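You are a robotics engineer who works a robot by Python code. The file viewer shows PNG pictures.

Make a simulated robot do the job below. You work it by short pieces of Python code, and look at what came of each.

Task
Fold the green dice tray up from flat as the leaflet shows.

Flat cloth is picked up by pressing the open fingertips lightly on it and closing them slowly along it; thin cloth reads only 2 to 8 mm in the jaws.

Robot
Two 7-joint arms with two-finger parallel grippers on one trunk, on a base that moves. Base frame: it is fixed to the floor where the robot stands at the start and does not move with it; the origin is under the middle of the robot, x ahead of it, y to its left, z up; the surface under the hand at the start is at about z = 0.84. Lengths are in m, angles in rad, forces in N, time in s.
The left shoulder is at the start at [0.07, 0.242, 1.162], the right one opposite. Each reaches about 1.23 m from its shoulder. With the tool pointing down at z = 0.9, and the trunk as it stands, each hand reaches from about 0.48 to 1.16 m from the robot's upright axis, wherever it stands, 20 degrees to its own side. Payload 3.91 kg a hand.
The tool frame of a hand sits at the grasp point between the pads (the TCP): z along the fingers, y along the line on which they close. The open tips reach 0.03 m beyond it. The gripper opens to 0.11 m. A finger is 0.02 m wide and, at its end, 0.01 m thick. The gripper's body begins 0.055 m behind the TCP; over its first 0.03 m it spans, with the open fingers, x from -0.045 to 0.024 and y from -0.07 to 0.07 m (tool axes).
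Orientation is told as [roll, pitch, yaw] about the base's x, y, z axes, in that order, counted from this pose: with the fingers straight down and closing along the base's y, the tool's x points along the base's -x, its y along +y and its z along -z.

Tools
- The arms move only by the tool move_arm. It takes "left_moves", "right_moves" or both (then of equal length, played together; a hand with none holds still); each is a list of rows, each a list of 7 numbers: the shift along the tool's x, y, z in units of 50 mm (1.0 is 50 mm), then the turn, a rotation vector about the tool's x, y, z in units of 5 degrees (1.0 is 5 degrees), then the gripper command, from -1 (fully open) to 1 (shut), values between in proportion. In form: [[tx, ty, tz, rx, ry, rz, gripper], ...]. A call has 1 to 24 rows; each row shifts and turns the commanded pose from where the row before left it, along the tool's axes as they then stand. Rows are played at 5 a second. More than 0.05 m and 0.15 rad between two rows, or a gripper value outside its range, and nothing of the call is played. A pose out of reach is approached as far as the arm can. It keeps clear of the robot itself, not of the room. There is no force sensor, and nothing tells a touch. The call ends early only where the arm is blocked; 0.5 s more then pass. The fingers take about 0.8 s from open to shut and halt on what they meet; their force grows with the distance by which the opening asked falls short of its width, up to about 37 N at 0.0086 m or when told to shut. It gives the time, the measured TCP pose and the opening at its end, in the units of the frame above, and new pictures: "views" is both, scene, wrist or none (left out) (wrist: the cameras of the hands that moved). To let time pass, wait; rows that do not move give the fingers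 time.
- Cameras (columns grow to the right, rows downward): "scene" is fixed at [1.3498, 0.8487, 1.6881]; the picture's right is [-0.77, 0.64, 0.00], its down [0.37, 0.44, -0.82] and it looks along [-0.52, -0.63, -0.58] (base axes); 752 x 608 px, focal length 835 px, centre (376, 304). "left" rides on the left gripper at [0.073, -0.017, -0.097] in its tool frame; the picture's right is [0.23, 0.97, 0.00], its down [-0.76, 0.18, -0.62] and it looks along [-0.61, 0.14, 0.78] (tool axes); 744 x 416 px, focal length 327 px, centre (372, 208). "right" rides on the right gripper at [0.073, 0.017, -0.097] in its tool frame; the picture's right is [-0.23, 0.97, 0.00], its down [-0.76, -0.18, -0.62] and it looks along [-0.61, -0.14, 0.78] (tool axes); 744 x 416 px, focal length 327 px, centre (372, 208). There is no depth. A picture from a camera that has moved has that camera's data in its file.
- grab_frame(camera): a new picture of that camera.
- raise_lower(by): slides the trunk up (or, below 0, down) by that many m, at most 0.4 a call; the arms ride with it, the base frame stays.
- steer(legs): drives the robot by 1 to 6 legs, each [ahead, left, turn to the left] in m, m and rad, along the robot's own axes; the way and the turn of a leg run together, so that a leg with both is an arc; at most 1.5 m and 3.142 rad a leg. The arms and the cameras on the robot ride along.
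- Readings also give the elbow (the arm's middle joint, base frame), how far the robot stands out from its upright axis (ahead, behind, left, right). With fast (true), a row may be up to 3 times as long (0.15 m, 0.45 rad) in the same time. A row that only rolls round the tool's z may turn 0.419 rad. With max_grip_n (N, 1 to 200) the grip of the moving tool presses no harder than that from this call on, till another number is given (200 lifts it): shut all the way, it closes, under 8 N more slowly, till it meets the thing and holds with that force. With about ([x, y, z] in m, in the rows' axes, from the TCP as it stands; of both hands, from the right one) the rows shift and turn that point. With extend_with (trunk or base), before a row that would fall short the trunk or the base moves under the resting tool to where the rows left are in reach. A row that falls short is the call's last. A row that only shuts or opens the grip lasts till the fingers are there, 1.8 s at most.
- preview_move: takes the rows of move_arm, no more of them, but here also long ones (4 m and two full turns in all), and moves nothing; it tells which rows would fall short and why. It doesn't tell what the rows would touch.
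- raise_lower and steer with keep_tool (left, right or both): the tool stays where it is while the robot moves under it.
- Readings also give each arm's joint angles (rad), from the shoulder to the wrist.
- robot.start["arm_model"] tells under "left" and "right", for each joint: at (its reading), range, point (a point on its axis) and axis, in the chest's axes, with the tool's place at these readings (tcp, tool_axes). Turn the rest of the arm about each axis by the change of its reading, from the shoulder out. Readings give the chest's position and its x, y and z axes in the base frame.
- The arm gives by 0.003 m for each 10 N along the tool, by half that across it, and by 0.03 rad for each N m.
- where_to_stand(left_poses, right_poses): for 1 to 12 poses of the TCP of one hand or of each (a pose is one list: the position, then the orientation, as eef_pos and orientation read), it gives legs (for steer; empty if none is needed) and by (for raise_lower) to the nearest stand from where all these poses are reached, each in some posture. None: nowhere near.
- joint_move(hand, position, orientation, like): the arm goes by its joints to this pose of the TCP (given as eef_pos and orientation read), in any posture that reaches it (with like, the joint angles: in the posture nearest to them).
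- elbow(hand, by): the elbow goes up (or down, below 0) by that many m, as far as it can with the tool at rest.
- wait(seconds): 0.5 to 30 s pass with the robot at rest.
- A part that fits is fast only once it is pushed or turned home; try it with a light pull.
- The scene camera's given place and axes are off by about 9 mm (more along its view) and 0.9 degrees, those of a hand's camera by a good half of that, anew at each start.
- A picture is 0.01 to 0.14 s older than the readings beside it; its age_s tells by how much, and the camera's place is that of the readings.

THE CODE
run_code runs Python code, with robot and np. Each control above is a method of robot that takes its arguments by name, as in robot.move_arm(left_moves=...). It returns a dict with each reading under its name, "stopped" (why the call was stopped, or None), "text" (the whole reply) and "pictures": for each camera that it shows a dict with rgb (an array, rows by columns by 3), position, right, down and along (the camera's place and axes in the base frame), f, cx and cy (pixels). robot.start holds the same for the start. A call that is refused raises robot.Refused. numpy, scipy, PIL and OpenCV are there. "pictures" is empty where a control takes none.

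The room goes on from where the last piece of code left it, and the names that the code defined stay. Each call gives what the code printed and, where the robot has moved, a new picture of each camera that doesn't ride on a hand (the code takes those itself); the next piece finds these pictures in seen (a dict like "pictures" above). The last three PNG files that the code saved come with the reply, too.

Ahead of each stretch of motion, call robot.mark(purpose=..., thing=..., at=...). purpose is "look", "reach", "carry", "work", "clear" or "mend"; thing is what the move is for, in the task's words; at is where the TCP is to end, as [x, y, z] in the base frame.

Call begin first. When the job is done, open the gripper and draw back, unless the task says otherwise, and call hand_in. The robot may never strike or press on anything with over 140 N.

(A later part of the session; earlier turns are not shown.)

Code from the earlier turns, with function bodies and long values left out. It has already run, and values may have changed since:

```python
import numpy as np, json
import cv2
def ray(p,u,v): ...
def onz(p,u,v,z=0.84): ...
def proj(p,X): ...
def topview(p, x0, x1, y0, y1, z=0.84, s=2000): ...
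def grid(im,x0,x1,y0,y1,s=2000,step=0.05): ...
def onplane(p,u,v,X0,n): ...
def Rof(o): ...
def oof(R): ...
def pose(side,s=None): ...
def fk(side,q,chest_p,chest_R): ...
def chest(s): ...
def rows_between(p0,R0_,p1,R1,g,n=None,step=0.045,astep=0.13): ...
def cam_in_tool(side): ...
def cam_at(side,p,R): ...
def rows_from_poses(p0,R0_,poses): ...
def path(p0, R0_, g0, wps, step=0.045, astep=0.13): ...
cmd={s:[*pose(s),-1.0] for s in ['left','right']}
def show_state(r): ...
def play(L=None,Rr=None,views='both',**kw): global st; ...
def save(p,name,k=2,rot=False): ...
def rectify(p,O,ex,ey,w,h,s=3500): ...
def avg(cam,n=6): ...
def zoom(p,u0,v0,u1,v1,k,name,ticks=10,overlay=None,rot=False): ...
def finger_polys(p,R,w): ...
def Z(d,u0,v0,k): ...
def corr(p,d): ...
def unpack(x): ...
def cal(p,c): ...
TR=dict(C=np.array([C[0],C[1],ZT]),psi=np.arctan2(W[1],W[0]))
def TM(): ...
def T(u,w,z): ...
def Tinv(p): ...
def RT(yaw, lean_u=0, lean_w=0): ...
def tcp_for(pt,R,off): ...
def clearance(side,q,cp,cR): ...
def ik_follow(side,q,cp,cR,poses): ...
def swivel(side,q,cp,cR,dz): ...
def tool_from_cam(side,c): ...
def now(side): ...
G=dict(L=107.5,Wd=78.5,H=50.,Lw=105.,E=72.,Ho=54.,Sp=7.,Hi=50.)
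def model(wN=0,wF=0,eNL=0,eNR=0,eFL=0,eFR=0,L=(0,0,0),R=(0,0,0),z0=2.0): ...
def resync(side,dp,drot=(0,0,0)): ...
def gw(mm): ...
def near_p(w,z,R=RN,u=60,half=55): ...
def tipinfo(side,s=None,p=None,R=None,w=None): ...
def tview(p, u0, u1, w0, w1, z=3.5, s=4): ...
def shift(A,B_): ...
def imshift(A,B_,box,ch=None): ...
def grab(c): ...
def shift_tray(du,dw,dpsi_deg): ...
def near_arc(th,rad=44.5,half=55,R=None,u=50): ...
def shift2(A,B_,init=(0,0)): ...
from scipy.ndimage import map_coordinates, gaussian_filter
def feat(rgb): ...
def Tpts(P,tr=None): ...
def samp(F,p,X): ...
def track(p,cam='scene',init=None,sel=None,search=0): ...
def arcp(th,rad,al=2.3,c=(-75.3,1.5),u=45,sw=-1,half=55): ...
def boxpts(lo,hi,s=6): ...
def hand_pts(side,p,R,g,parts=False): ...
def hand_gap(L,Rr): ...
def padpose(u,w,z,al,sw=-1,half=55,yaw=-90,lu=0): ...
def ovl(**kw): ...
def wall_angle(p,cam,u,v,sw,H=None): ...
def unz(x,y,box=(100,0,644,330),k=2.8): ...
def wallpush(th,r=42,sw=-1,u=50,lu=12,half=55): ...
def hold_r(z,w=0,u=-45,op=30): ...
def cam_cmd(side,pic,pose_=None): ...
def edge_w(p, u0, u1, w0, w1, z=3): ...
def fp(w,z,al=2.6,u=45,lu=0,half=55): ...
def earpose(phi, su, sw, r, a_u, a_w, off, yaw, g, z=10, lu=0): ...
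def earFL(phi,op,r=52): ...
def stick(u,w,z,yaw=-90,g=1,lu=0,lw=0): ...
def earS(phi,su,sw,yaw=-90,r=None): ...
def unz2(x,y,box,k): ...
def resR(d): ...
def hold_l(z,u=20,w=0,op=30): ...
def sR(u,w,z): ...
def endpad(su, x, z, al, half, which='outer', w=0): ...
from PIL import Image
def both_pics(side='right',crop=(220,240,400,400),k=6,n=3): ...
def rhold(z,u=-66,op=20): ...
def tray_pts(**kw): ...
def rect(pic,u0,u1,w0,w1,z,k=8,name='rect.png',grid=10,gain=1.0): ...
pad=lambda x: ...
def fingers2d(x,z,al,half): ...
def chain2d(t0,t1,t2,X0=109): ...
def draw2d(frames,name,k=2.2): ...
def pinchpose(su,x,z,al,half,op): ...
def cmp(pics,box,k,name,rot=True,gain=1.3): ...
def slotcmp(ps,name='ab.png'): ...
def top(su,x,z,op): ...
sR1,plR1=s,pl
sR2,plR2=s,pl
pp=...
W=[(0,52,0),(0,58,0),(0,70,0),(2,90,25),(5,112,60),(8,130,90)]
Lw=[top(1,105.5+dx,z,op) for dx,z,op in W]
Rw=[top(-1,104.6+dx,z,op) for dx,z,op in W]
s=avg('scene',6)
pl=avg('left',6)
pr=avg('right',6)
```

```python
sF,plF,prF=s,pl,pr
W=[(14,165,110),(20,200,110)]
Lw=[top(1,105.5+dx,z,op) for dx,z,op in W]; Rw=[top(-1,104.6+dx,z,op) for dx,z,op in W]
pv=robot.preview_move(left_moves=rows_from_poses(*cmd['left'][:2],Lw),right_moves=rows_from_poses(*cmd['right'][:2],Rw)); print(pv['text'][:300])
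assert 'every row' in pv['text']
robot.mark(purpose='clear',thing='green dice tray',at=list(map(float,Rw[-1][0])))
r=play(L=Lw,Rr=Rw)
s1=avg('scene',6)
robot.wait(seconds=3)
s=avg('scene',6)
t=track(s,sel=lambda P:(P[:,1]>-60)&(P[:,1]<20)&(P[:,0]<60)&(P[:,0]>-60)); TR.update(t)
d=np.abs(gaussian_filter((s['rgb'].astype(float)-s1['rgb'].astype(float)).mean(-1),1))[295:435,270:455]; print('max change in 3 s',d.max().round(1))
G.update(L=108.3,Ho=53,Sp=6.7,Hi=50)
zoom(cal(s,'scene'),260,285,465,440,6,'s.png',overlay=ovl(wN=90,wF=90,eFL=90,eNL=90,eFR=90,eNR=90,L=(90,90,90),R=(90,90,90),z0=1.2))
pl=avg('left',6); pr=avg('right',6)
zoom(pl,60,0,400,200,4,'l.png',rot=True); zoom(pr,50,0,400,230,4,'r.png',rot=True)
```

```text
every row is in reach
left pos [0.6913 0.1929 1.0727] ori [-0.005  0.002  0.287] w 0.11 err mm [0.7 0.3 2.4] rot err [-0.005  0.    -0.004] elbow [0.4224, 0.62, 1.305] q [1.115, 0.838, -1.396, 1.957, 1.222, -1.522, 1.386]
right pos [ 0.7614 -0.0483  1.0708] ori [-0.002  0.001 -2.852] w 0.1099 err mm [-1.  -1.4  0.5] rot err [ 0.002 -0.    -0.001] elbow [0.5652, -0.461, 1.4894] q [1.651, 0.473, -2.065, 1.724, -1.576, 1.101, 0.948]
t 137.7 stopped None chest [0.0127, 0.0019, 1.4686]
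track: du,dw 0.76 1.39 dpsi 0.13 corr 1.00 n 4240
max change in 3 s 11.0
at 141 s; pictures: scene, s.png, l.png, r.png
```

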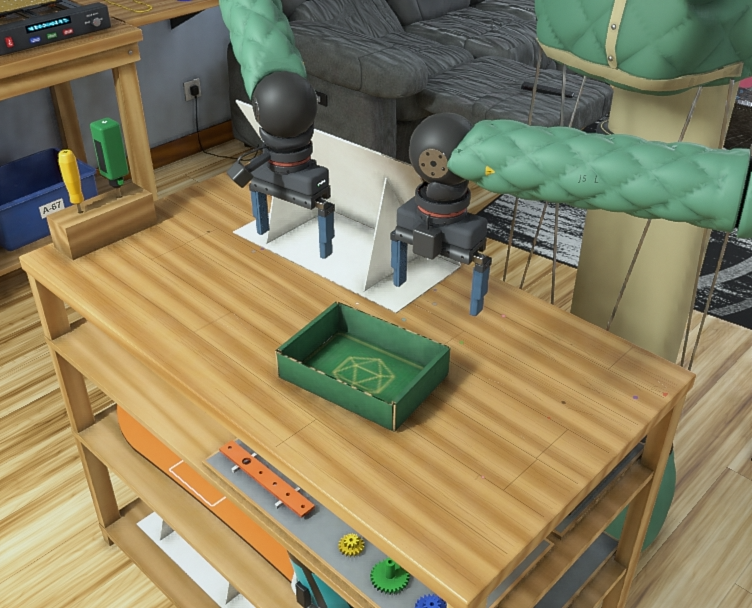

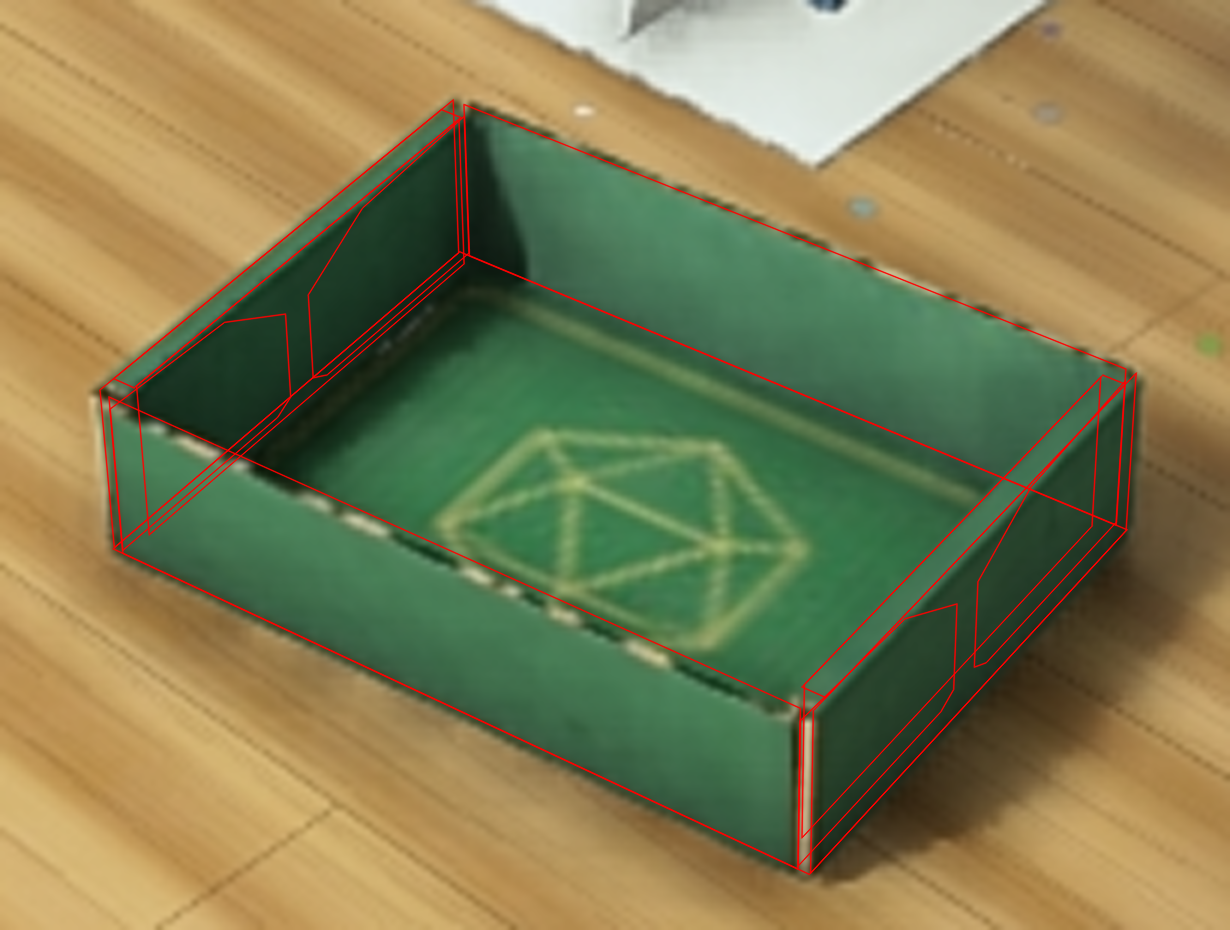

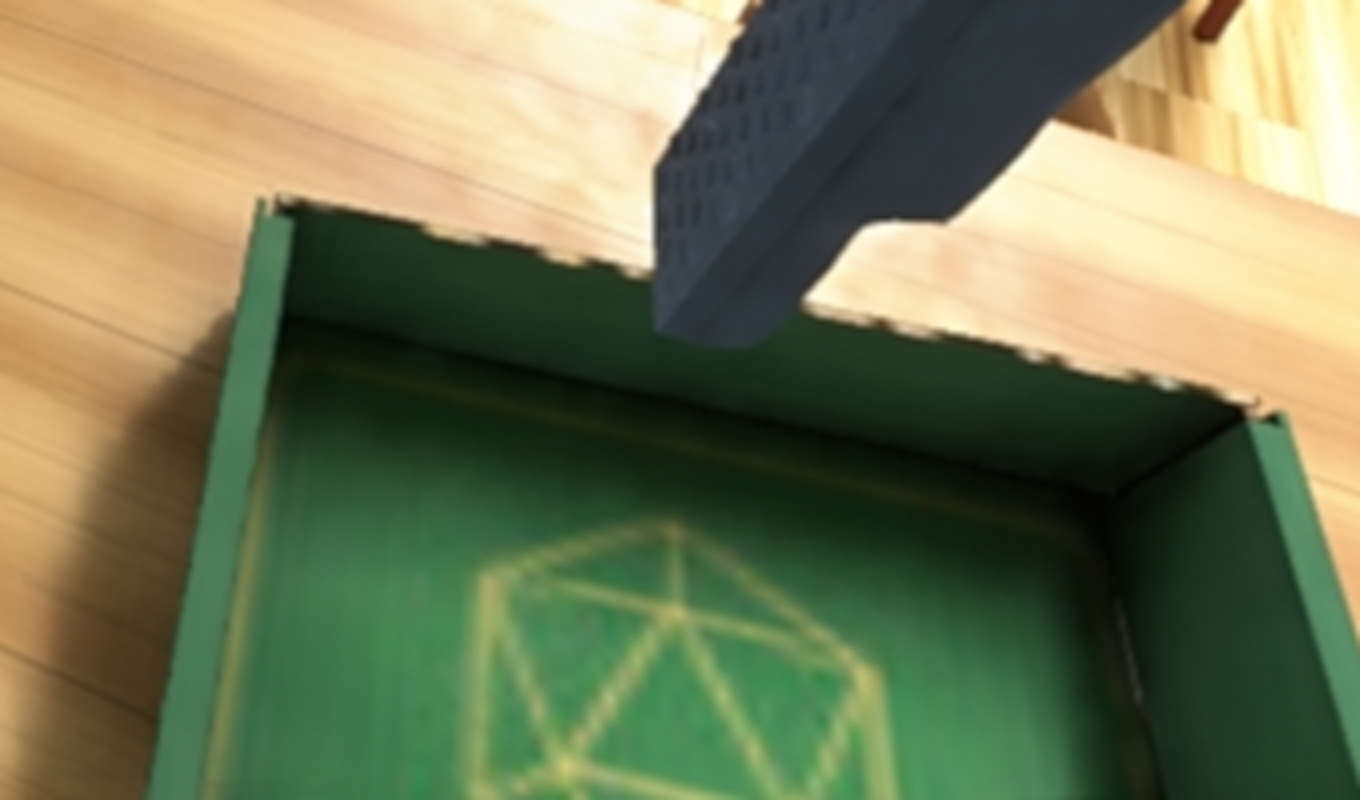

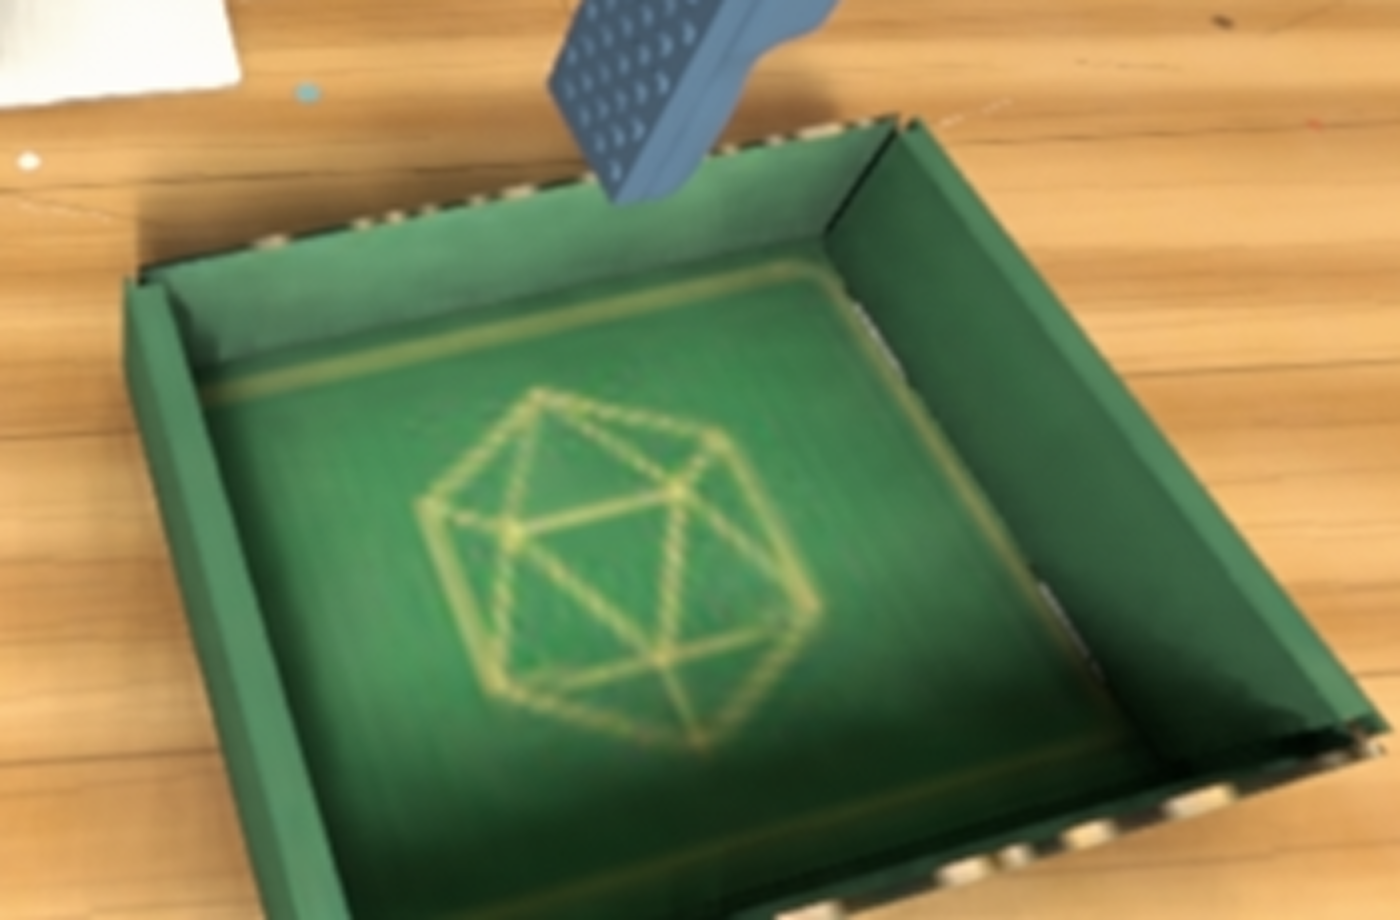

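```python
def dimg(a,b):
    A=a['rgb'].astype(float); B=b['rgb'].astype(float); B=B*(A[285:440,260:465].mean()/B[285:440,260:465].mean())
    return np.clip(128+5*(A-B).mean(-1),0,255).astype(np.uint8)[285:440,260:465]
ims=[cv2.resize(x,None,fx=4,fy=4,interpolation=cv2.INTER_CUBIC) for x in (dimg(s,s1),dimg(s,sF))]
Image.fromarray(np.concatenate(ims,1)).save('d.png')
```

```text
at 141 s; pictures: d.png
```

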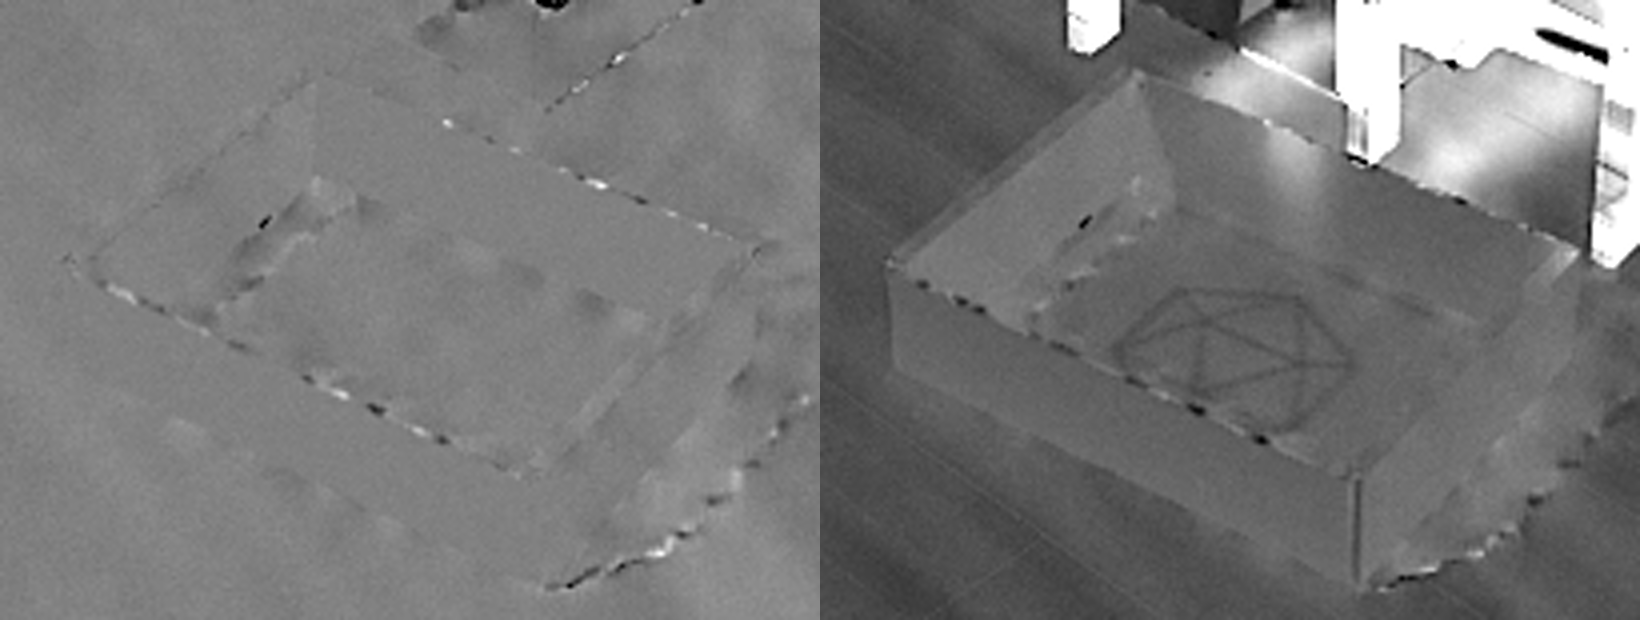

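Request:
hand_in()

```text
Handed in.
```

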